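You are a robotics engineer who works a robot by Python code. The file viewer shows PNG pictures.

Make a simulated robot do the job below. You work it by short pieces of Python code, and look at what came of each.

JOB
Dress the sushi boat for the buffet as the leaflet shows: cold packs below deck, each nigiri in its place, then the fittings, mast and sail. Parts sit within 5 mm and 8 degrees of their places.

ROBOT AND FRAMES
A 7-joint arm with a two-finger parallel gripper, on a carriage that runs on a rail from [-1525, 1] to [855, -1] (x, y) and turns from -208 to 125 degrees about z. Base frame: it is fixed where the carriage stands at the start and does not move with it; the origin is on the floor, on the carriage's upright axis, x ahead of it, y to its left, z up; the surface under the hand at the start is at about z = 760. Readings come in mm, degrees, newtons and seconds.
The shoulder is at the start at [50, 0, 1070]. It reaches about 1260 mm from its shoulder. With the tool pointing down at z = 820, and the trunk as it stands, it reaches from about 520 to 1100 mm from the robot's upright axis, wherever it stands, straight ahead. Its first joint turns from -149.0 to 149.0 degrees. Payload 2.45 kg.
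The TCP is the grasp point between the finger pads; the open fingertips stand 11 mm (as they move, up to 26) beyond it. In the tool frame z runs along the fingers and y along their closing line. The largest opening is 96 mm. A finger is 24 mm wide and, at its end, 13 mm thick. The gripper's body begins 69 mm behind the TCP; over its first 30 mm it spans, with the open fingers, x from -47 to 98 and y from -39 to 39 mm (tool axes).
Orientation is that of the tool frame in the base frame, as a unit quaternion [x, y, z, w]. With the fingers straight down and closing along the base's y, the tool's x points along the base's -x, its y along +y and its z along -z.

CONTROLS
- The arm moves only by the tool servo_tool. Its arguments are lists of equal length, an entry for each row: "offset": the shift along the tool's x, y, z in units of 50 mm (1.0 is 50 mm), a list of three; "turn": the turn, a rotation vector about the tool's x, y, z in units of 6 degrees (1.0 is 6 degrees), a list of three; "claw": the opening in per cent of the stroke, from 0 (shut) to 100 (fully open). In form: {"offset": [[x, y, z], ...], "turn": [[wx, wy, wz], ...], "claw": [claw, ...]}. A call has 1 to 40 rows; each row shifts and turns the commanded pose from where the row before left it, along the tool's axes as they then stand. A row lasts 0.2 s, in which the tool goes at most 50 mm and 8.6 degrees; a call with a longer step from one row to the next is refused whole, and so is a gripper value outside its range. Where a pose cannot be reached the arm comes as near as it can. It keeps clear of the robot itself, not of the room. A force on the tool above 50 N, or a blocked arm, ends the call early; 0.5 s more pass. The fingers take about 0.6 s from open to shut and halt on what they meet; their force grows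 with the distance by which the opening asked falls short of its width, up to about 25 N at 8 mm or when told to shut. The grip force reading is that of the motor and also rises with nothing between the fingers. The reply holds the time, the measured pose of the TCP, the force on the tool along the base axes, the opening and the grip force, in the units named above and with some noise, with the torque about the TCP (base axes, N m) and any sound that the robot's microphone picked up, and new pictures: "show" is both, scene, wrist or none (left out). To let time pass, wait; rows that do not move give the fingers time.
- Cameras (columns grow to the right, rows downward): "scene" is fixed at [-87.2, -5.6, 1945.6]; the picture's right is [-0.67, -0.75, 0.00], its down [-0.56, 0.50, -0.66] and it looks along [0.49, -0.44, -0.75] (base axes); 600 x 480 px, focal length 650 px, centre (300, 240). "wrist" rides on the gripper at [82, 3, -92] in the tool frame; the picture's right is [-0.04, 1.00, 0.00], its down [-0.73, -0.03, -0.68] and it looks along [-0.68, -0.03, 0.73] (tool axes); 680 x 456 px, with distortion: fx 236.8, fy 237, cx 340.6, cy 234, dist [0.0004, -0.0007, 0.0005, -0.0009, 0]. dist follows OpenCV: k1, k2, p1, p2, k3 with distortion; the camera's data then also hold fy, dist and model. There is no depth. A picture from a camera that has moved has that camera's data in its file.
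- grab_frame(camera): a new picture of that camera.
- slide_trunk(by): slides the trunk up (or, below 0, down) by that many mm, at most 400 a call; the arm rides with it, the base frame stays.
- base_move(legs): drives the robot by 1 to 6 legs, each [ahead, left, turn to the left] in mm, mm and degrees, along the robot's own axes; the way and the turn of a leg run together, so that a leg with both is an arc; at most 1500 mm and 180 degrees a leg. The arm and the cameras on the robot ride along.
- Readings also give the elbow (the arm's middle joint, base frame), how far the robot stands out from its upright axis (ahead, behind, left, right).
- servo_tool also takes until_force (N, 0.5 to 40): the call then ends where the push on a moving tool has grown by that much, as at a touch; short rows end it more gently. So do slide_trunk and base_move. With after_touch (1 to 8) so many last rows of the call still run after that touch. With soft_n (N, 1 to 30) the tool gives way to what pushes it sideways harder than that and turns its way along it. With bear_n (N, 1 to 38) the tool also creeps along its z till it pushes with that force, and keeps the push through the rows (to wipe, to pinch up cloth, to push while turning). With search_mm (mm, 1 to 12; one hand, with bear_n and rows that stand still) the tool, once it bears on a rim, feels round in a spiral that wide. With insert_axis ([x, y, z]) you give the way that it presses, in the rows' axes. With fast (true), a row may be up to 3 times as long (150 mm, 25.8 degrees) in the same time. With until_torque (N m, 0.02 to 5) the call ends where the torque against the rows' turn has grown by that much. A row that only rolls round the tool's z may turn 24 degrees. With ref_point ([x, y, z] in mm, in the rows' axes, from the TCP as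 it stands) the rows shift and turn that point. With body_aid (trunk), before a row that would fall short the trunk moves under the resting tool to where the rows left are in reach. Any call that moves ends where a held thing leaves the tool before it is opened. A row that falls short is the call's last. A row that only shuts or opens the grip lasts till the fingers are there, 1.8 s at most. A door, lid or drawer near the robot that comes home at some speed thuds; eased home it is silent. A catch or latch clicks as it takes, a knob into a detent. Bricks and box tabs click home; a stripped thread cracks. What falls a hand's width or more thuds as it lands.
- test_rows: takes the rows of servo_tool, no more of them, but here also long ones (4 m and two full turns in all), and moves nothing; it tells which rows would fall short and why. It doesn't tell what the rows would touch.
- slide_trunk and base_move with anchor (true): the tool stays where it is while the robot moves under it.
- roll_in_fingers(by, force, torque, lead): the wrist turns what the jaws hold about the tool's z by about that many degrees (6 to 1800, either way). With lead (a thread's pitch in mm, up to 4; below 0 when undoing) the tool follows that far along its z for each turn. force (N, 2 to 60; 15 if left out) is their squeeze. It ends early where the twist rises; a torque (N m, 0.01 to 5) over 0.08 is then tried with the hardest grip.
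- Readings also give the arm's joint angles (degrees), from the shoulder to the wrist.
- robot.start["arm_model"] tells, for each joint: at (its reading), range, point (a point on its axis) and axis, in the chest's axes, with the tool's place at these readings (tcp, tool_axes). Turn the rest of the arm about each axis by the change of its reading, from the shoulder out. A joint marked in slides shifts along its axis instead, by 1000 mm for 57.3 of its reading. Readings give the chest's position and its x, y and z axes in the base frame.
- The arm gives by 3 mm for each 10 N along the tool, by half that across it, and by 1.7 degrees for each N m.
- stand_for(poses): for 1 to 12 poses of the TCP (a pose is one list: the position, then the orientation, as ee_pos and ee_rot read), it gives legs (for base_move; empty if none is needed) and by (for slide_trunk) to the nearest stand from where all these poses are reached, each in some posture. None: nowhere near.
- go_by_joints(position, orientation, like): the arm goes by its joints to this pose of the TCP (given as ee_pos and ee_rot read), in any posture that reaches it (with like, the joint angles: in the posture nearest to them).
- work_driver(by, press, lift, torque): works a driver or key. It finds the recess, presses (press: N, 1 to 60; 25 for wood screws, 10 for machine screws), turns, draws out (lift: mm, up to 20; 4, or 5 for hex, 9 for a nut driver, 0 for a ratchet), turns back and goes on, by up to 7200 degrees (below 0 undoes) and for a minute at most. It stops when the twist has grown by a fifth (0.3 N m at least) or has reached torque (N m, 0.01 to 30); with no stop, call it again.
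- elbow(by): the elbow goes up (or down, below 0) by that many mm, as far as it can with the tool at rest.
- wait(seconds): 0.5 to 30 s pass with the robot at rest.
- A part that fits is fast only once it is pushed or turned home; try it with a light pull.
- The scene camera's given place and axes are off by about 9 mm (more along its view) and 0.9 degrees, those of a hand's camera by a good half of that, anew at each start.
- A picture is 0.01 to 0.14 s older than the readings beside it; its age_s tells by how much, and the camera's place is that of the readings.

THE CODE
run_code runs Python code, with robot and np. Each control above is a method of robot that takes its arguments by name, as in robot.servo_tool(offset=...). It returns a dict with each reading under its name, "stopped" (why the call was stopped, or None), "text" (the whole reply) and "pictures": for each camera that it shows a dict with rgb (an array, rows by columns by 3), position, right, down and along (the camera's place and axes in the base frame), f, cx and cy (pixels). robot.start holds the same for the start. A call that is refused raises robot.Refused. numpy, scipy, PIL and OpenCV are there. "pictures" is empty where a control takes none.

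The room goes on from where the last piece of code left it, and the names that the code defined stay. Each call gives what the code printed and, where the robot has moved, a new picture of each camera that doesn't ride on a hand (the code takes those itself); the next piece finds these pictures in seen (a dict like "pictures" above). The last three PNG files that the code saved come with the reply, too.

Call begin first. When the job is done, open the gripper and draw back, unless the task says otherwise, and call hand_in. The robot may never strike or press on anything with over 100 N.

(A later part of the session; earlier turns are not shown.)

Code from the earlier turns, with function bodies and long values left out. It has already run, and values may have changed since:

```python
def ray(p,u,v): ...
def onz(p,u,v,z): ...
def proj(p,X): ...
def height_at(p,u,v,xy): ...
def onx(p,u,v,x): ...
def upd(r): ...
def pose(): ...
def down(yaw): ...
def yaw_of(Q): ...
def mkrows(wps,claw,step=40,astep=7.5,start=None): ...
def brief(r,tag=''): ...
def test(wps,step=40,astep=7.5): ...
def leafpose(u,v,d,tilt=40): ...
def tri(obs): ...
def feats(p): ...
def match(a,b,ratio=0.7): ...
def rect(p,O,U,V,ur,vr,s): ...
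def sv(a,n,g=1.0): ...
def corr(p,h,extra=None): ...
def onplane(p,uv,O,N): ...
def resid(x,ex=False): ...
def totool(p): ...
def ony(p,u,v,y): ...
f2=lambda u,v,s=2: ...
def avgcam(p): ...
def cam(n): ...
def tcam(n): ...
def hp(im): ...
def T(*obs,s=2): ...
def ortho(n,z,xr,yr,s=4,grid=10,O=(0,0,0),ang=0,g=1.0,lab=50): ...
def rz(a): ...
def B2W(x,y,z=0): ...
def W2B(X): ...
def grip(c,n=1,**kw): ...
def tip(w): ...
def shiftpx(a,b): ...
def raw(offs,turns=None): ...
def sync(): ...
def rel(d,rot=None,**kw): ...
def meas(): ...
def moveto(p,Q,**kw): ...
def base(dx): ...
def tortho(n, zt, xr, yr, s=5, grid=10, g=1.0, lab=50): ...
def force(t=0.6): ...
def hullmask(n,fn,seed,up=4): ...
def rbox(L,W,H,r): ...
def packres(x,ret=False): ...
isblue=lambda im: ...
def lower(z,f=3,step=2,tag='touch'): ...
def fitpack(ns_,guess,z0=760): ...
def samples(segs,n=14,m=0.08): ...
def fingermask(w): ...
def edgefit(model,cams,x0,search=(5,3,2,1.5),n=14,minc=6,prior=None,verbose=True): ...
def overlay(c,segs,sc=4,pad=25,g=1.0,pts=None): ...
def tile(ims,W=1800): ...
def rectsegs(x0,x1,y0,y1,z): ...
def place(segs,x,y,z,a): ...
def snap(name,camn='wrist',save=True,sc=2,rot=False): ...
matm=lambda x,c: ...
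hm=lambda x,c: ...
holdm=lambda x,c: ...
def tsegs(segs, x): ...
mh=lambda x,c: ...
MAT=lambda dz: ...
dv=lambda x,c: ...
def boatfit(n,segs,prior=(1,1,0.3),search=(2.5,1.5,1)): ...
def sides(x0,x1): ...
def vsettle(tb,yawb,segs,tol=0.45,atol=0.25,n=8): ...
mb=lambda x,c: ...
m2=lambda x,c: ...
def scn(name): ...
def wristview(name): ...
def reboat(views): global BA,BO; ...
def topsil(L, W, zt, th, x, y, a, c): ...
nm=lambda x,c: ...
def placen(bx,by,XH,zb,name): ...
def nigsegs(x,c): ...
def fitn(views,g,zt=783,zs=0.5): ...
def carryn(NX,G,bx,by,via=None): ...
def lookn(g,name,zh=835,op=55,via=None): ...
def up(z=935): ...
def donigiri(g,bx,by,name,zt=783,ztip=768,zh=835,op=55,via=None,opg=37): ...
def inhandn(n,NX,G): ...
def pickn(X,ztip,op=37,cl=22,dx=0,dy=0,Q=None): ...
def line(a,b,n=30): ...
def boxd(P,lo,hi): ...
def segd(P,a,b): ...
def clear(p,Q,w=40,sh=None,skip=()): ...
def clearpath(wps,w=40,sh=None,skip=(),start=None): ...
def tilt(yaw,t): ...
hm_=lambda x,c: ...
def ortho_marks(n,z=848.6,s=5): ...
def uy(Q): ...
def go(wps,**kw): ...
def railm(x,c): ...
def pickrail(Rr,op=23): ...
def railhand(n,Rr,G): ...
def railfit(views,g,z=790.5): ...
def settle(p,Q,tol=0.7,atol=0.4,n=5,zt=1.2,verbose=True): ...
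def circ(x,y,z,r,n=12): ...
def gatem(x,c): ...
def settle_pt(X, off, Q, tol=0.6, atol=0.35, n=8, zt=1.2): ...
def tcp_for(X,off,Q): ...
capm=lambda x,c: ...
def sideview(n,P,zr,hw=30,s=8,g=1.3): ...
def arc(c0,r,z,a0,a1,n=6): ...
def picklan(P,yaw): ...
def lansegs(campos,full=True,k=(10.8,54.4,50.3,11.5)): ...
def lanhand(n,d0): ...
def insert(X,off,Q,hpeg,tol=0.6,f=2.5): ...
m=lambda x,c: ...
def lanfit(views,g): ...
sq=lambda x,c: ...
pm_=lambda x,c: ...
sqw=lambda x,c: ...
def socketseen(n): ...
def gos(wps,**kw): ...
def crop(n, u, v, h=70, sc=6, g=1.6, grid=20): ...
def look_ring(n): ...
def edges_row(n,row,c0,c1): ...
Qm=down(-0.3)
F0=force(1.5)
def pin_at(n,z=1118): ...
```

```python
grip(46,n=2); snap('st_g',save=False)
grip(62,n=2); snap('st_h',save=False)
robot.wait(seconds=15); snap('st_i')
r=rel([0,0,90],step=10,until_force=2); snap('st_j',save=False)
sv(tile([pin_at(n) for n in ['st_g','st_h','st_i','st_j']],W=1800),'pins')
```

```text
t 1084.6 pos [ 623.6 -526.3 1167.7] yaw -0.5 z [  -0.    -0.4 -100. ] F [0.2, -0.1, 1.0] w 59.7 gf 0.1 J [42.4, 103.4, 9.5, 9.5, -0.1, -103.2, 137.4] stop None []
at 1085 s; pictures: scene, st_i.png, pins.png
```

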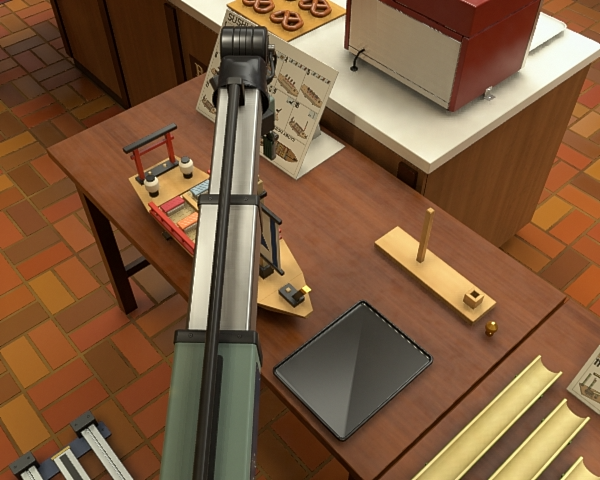

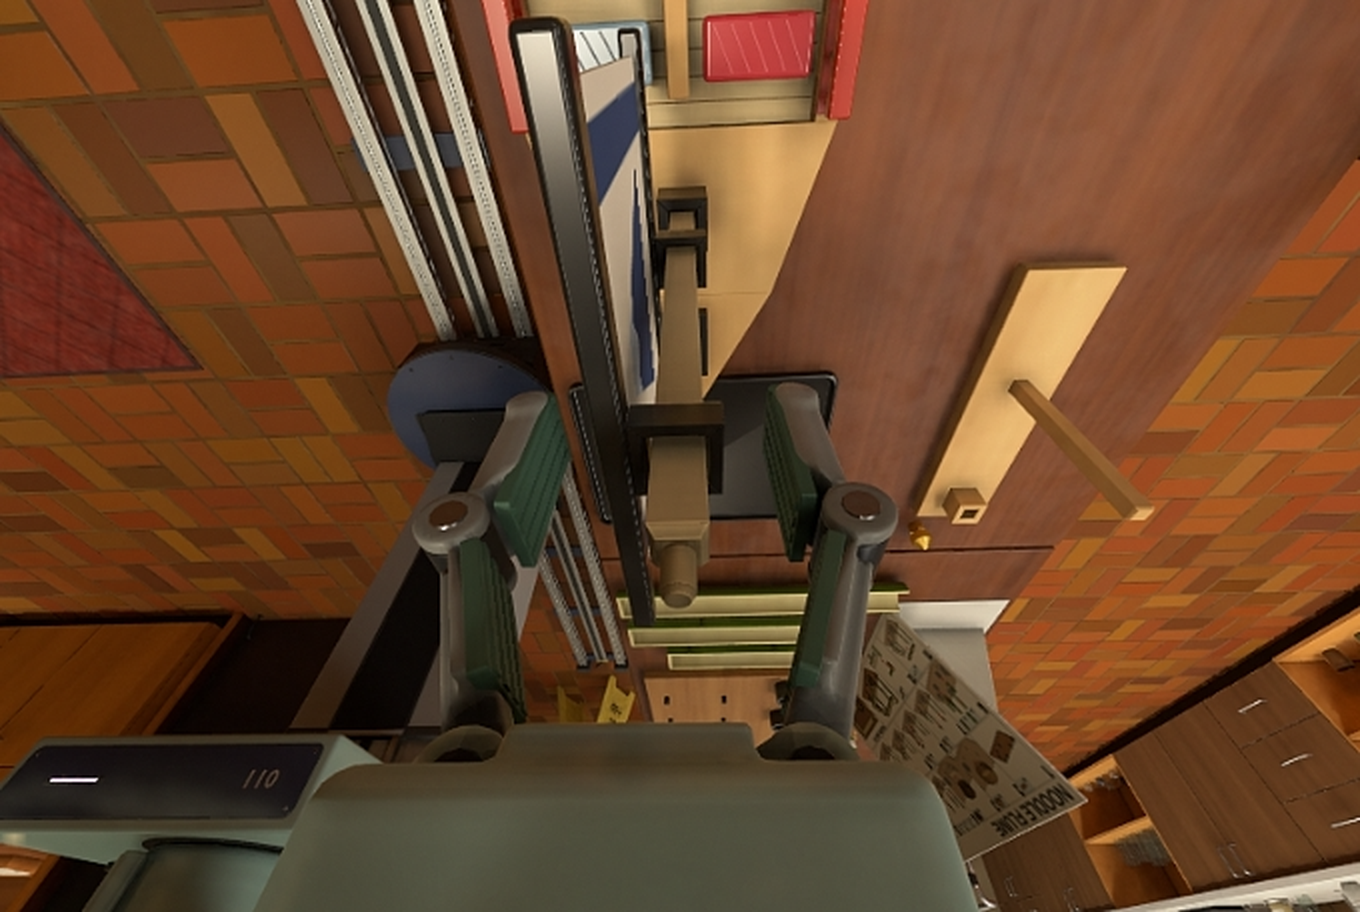

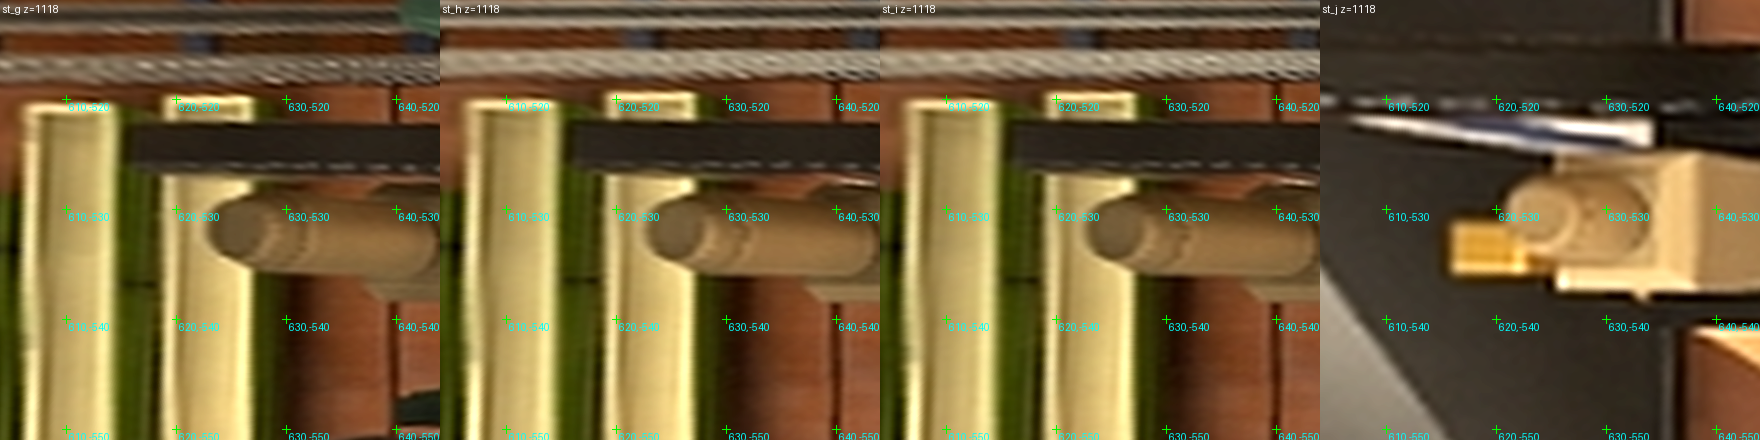

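```python
gos([([520,-640,1175],down(0)),([215,-810,1080],down(0)),([205,-812,860],down(0))],claw=62); snap('fa0')
gos([([215,-830,850],down(70))],claw=62); snap('fa1')
gos([([210,-805,850],down(-45))],claw=62); snap('fa2')
```

```text
t 1089.2 pos [ 204.8 -813.5  857.4] yaw 0.1 z [   0.2   -0.2 -100. ] F [0.4, 0.0, -0.5] w 59.7 gf 0.0 J [79.4, 81.2, 10.7, 10.7, 0.2, -81.1, 100.0] stop None []
 t 1091.7 pos [ 216.3 -829.6  848.6] yaw 70.2 z [   0.3    0.2 -100. ] F [0.3, -0.1, 0.5] w 59.7 gf 0.1 J [78.8, 80.8, 11.3, 11.3, 0.3, -80.9, 30.4] stop None []
 t 1095.5 pos [ 211.2 -802.7  847.6] yaw -44.8 z [   0.     0.6 -100. ] F [0.7, -0.4, 0.2] w 59.7 gf 0.0 J [78.8, 80.5, 10.6, 10.6, 0.0, -80.7, 145.4] stop None []
at 1096 s; pictures: scene, fa0.png, fa1.png, fa2.png
```

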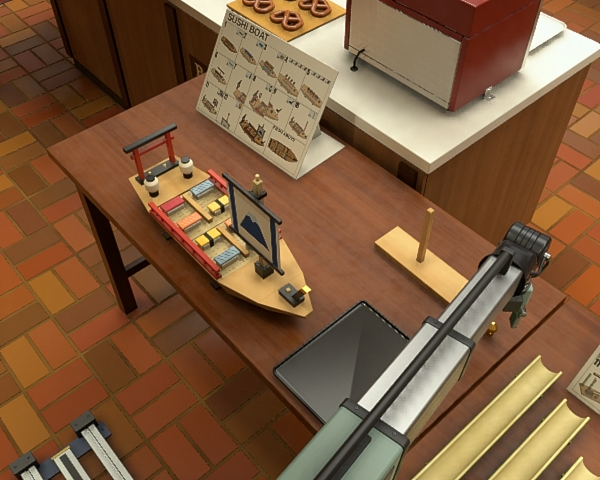

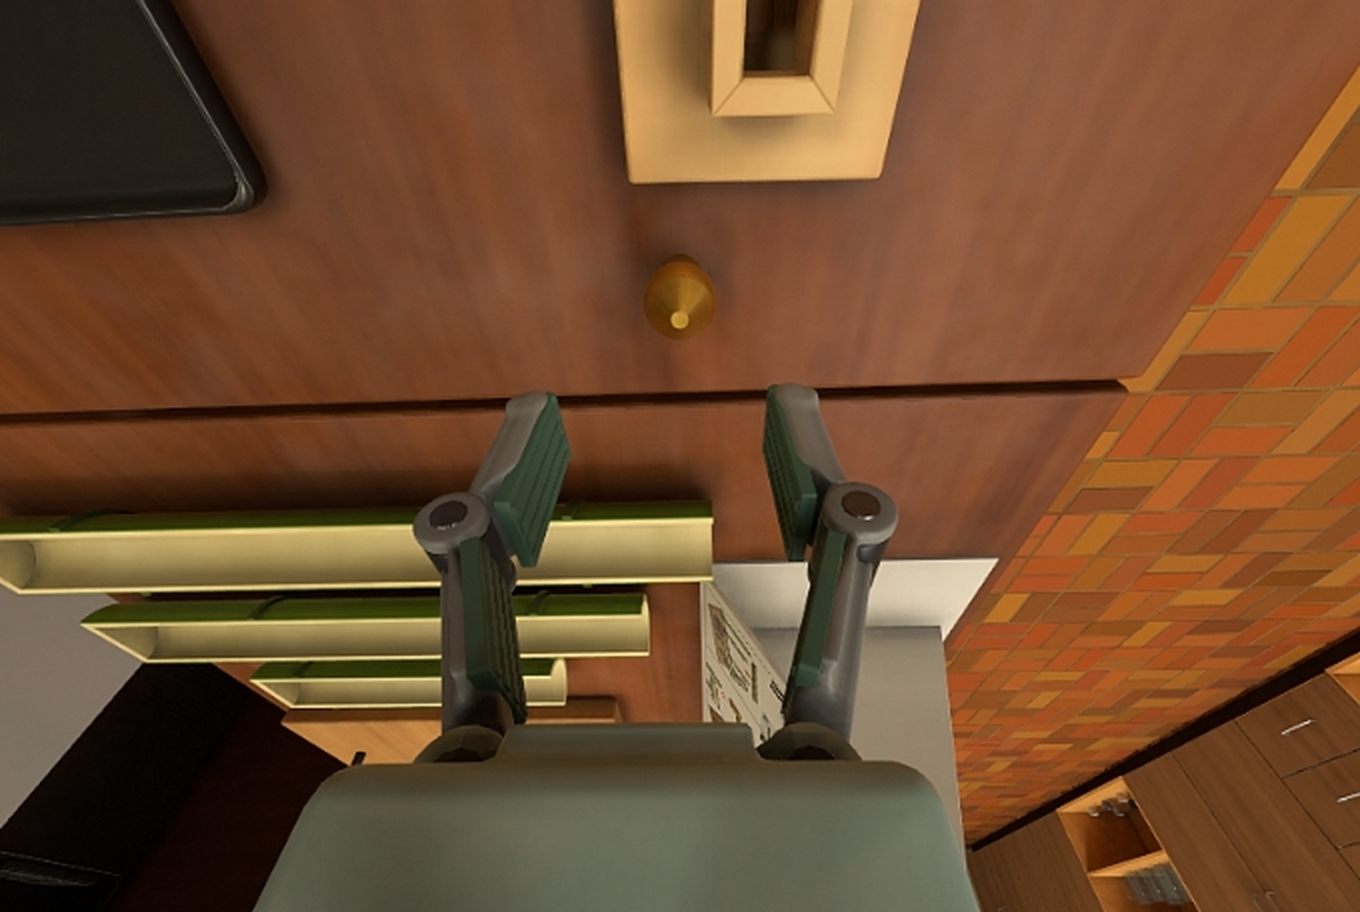

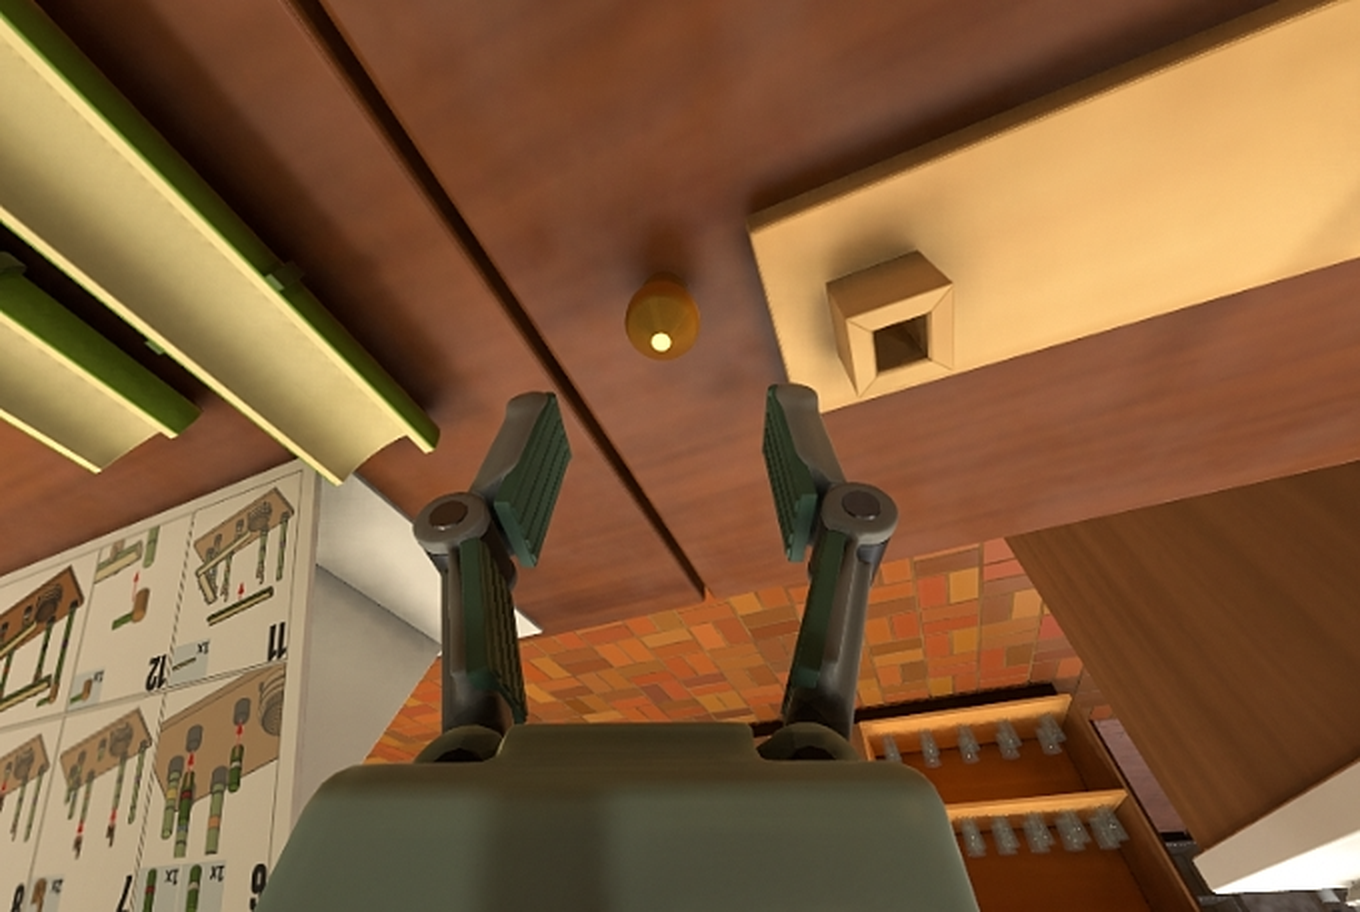

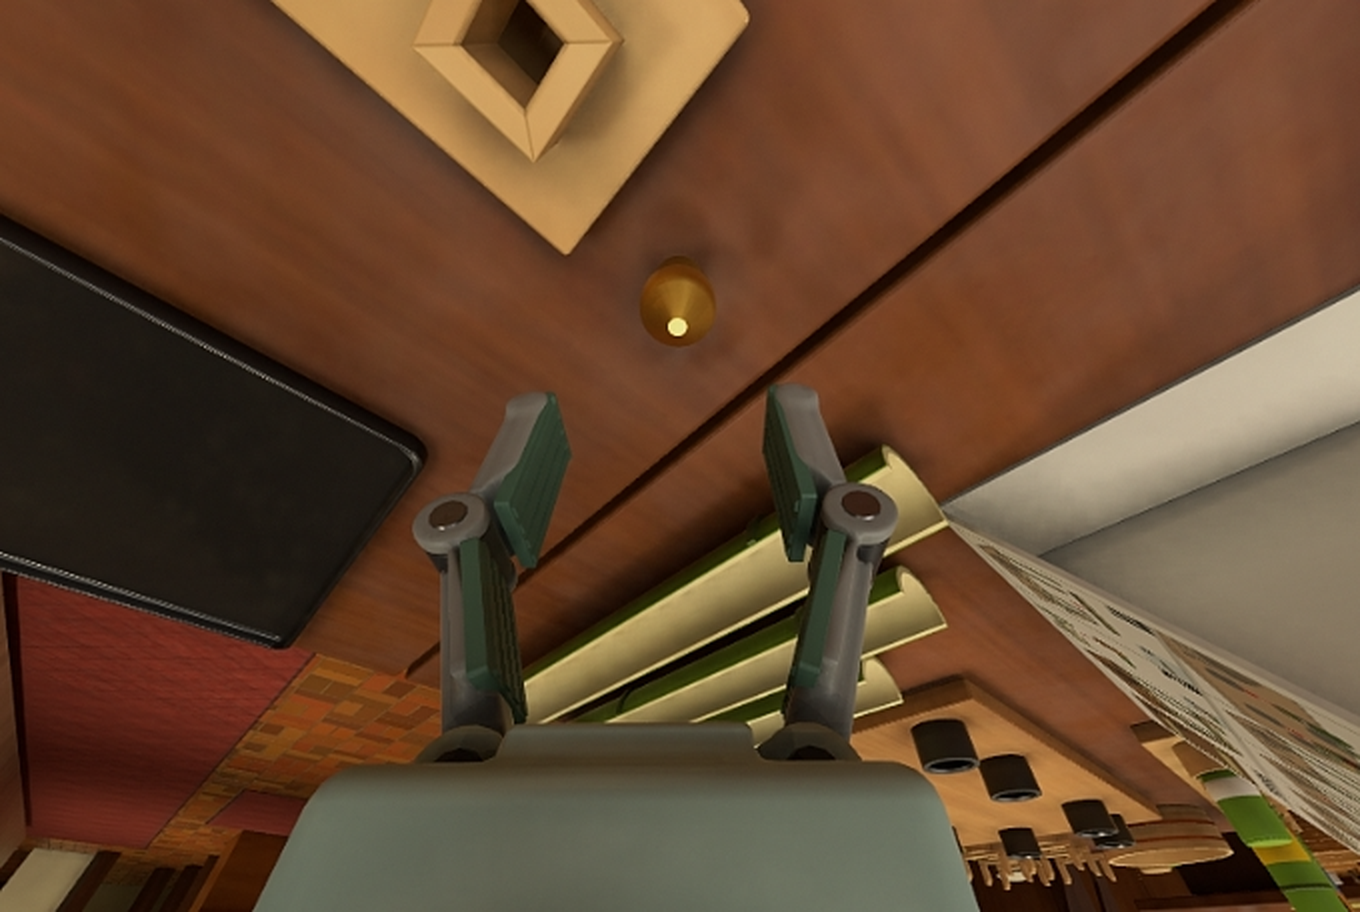

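```python
FT=T(('fa0',680,319.5),('fa1',660.8,342),('fa2',677.5,326.7)); print(FT)
gos([([215,-800,870],down(0)),([215,-730,870],down(90)),([215,-730,810],down(90))],claw=85); snap('fa3')
Pf=np.array([FT[0][0],FT[0][1],780])
ims=[sideview(n,Pf,(752,812),hw=22,s=10) for n in ['fa3','ne2','ra1','ng2']]
sv(tile(ims,W=1800),'fside')
```

```text
(array([ 219.3, -818.5,  799.3]), [0.6, 0.86, 0.67])
 t 1100.3 pos [ 215.7 -729.   808.5] yaw 89.9 z [  -0.    -0.3 -100. ] F [0.2, 0.9, 0.2] w 81.5 gf 0.2 J [77.3, 76.7, 8.7, 8.7, 0.0, -76.4, 12.2] stop None []
at 1100 s; pictures: scene, fa3.png, fside.png
```

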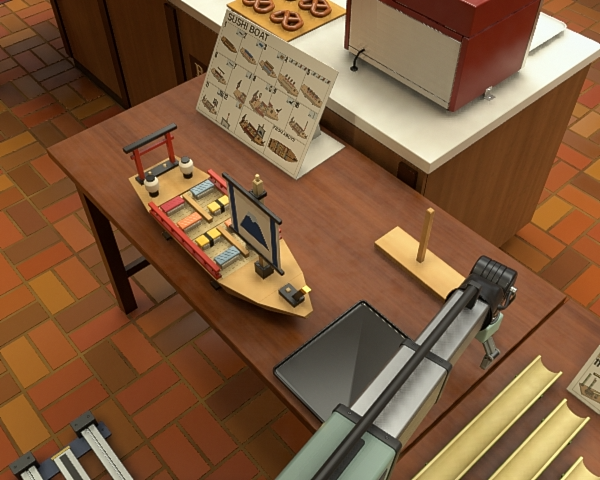

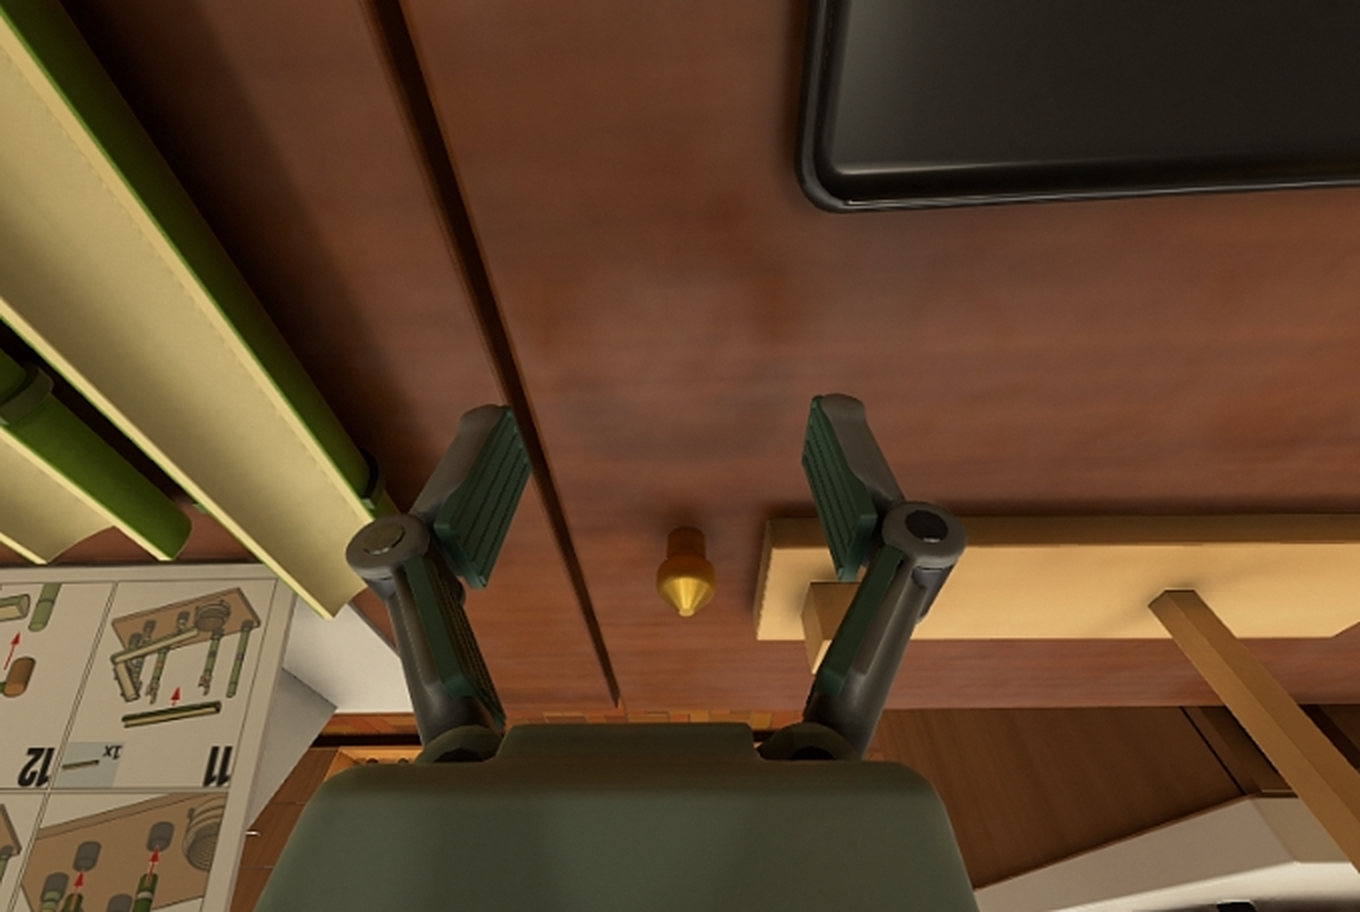

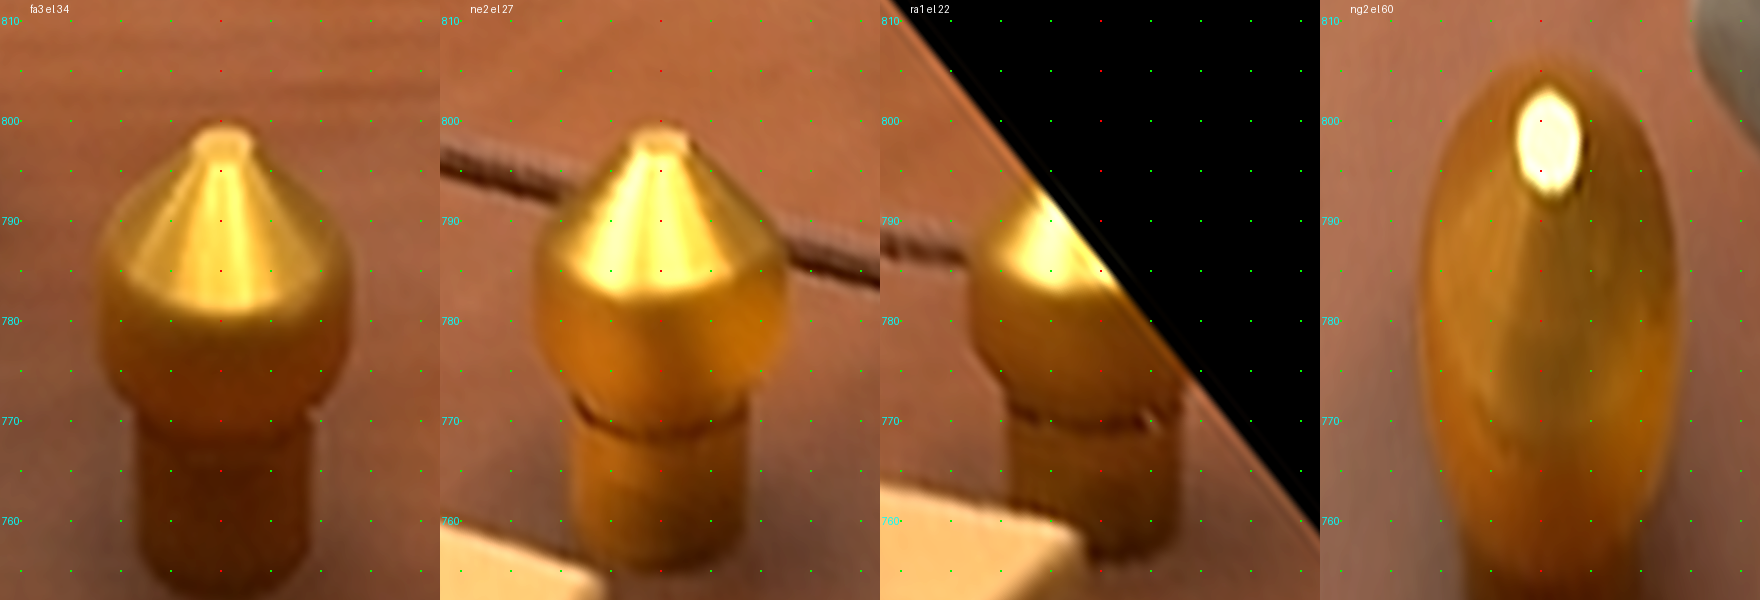

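```python
Q0=down(0)
gos([([215,-730,870],down(90)),([219.3,-800,870],Q0),([219.3,-818.5,850],Q0)],claw=52)
settle(np.array([219.3,-818.5,835]),Q0,tol=0.8)
lower(795,f=2,step=4)
settle(np.array([219.3,-818.5,795]),Q0,tol=0.5)
snap('fg0')
p=meas()[0]
a=tortho('fg0',p[2]-798,(-25,35),(-25,25),s=12,g=1.3,lab=10)
b=tortho('fg0',p[2]-760,(-25,35),(-25,25),s=12,g=1.6,lab=10)
sv(tile([a,b],W=1500),'tg')
```

```text
t 1104.1 pos [ 220.5 -820.9  850.7] yaw -0.0 z [   0.2    0.4 -100. ] F [-0.5, -0.1, -0.2] w 49.6 gf 0.2 J [78.4, 80.9, 11.1, 11.1, 0.2, -81.1, 101.0] stop None []
settled 5 [ 218.2 -817.6  834. ] err [ 1.1 -0.9  1. ] [-0.08, 0.14, -0.07]
  lower -> [ 219.1 -818.4  793.7] F [-0.1 -0.2 -0.1] free
settled 5 [ 219.2 -817.6  795.1] err [ 0.1 -0.9 -0.1] [-0.24, 0.19, -0.08]
at 1113 s; pictures: scene, fg0.png, tg.png
```

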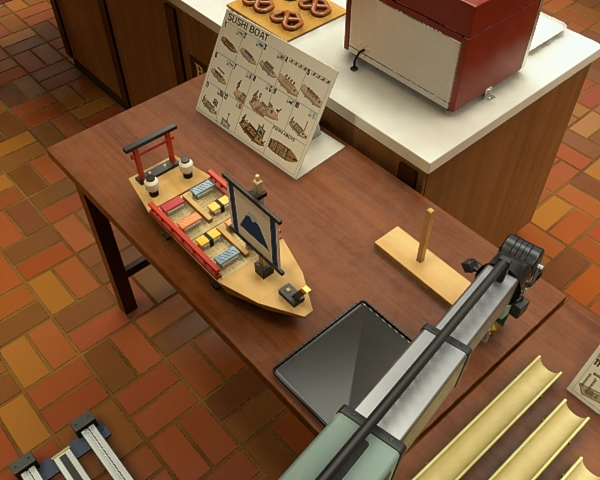

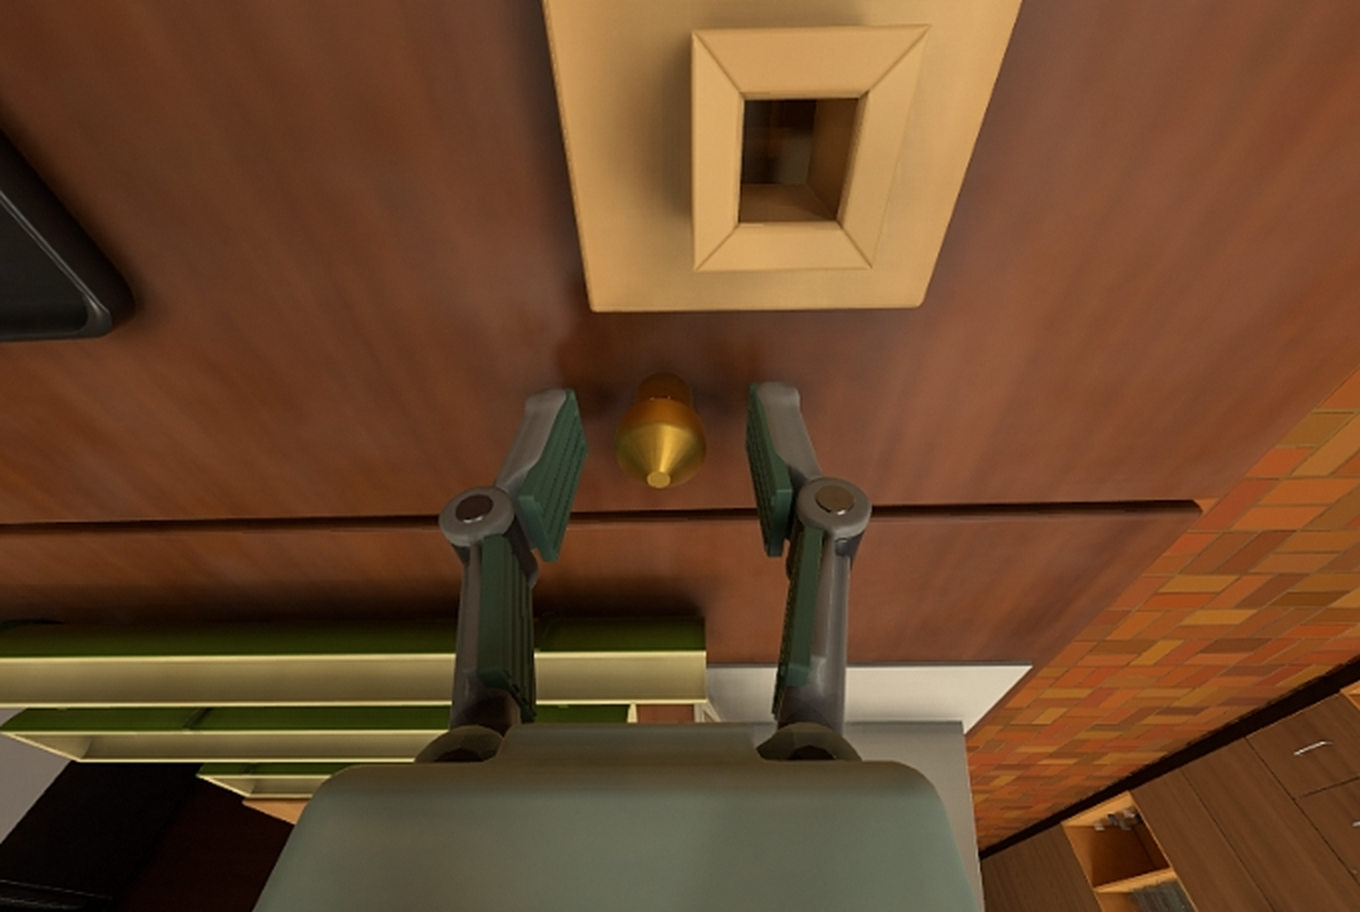

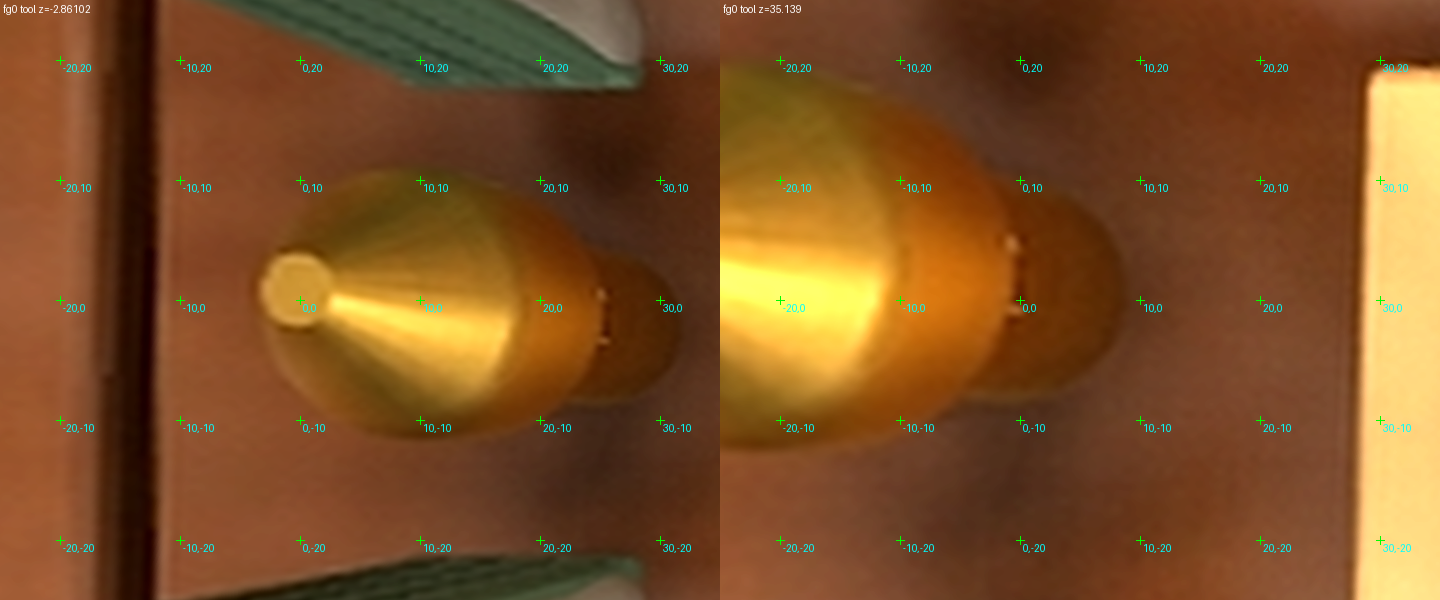

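```python
grip(38); grip(31,n=2); r=grip(26,n=2); r=grip(21,n=2); print(r['grip_width'],r['gripper_force'],force())
snap('fg1',save=False)
r=rel([0,0,40],step=5)
snap('fg2')
ims=[]
for n in ['fg1','fg2']:
    ims+=[tortho(n,-2.9,(-25,35),(-25,25),s=12,g=1.3,lab=10),tortho(n,35.1,(-25,35),(-25,25),s=12,g=1.6,lab=10)]
sv(tile(ims,W=1500),'tg')
```

```text
25.3 12.8 [0.2 0.2 0.2]
 t 1118.3 pos [ 219.9 -817.5  833.7] yaw 0.1 z [   0.4    0.4 -100. ] F [-0.4, 0.1, -0.6] w 25.3 gf 13.2 J [78.4, 79.8, 11.1, 11.1, 0.2, -79.9, 100.9] stop None []
at 1118 s; pictures: scene, fg2.png, tg.png
```

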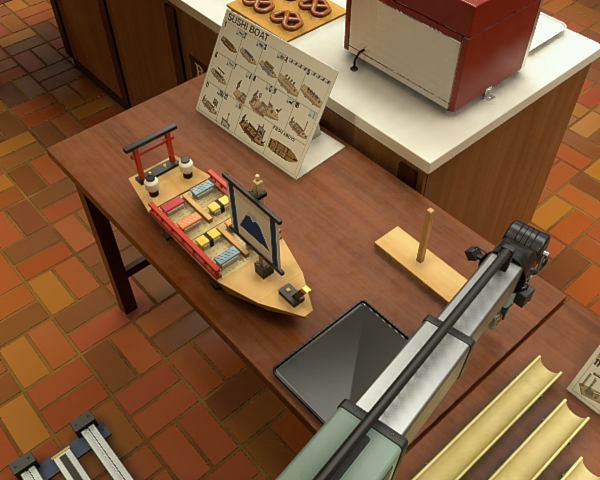

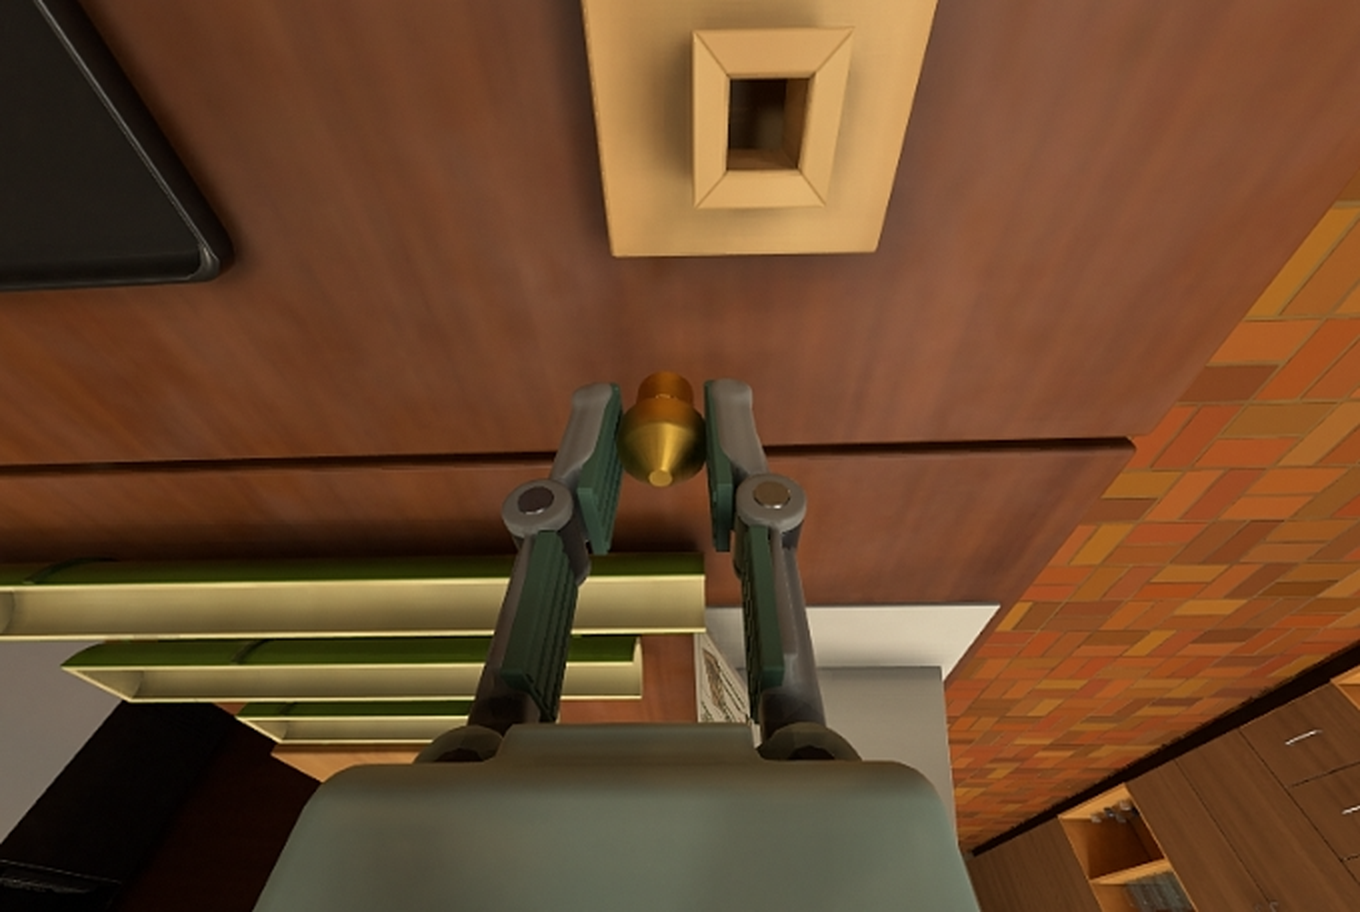

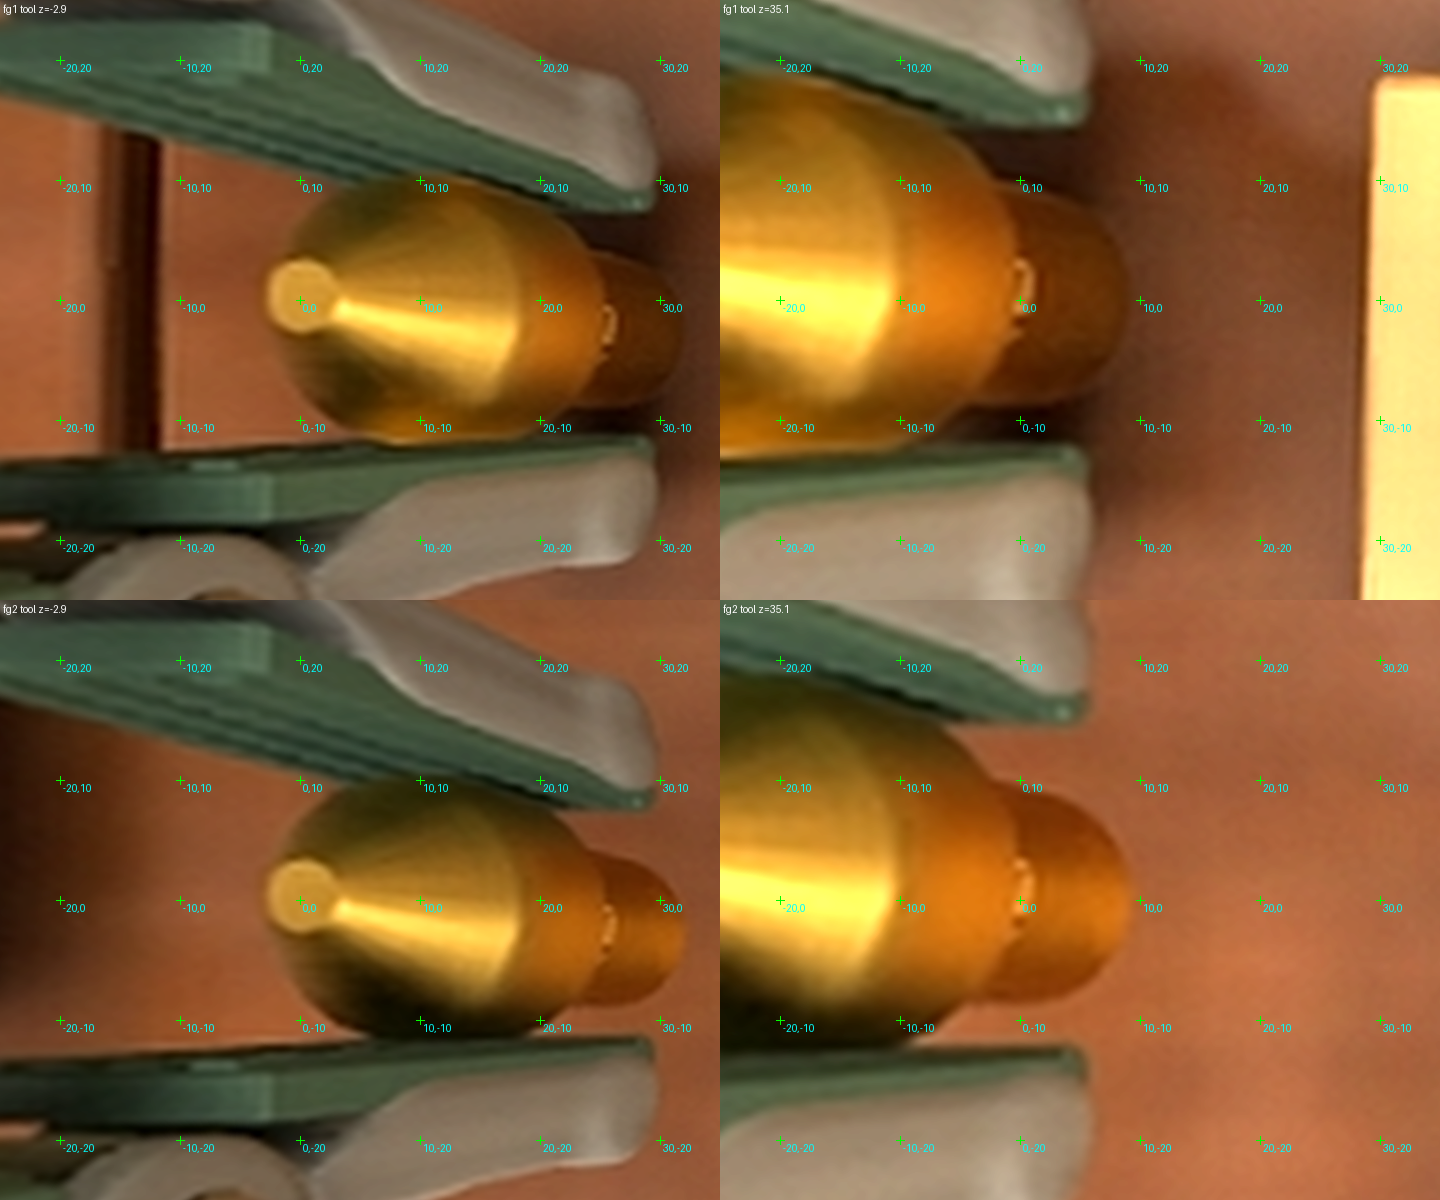

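```python
offF=np.array([0.3,0.35,-35.3])
gos([([219.5,-815,1080],Q0),([400,-720,1185],Q0),([585,-527,1175],Q0)],step=30); 
def snapavg(n):
    snap(n,save=False)
snapavg('fp0')
gos([([600,-560,1175],down(60))]); snapavg('fp1')
gos([([595,-505,1175],down(-35))]); snapavg('fp2')
gos([([600,-531,1168],Q0)]); snap('fp3')
sv(tile([pin_at(n,1117.5) for n in ['fp0','fp1','fp2','fp3']]+[pin_at(n,1103.5) for n in ['fp0','fp1','fp2','fp3']],W=1800),'pins')
```

```text
t 1124.1 pos [ 584.9 -527.1 1175.5] yaw 0.1 z [   0.4    0.2 -100. ] F [-0.7, 0.2, 0.3] w 25.3 gf 12.4 J [44.6, 104.4, 8.8, 8.8, 0.2, -104.4, 134.9] stop None []
 t 1126.3 pos [ 600.4 -558.7 1174.7] yaw 59.7 z [  -0.1   -0.3 -100. ] F [-1.0, -0.2, -0.2] w 25.3 gf 12.5 J [45.4, 103.7, 9.7, 9.7, 0.0, -103.7, 74.3] stop None []
 t 1129.4 pos [ 596.2 -505.3 1175.7] yaw -34.9 z [  -0.2    0.1 -100. ] F [0.2, 0.4, -0.3] w 25.3 gf 12.5 J [42.6, 104.5, 8.6, 8.6, -0.1, -104.6, 171.7] stop None []
 t 1130.9 pos [ 600.7 -531.3 1168.2] yaw 0.2 z [  -0.4   -0.4 -100. ] F [0.0, 1.4, 0.9] w 25.3 gf 12.3 J [43.8, 103.6, 9.1, 9.1, -0.2, -103.7, 135.6] stop None []
at 1131 s; pictures: scene, fp3.png, pins.png
```

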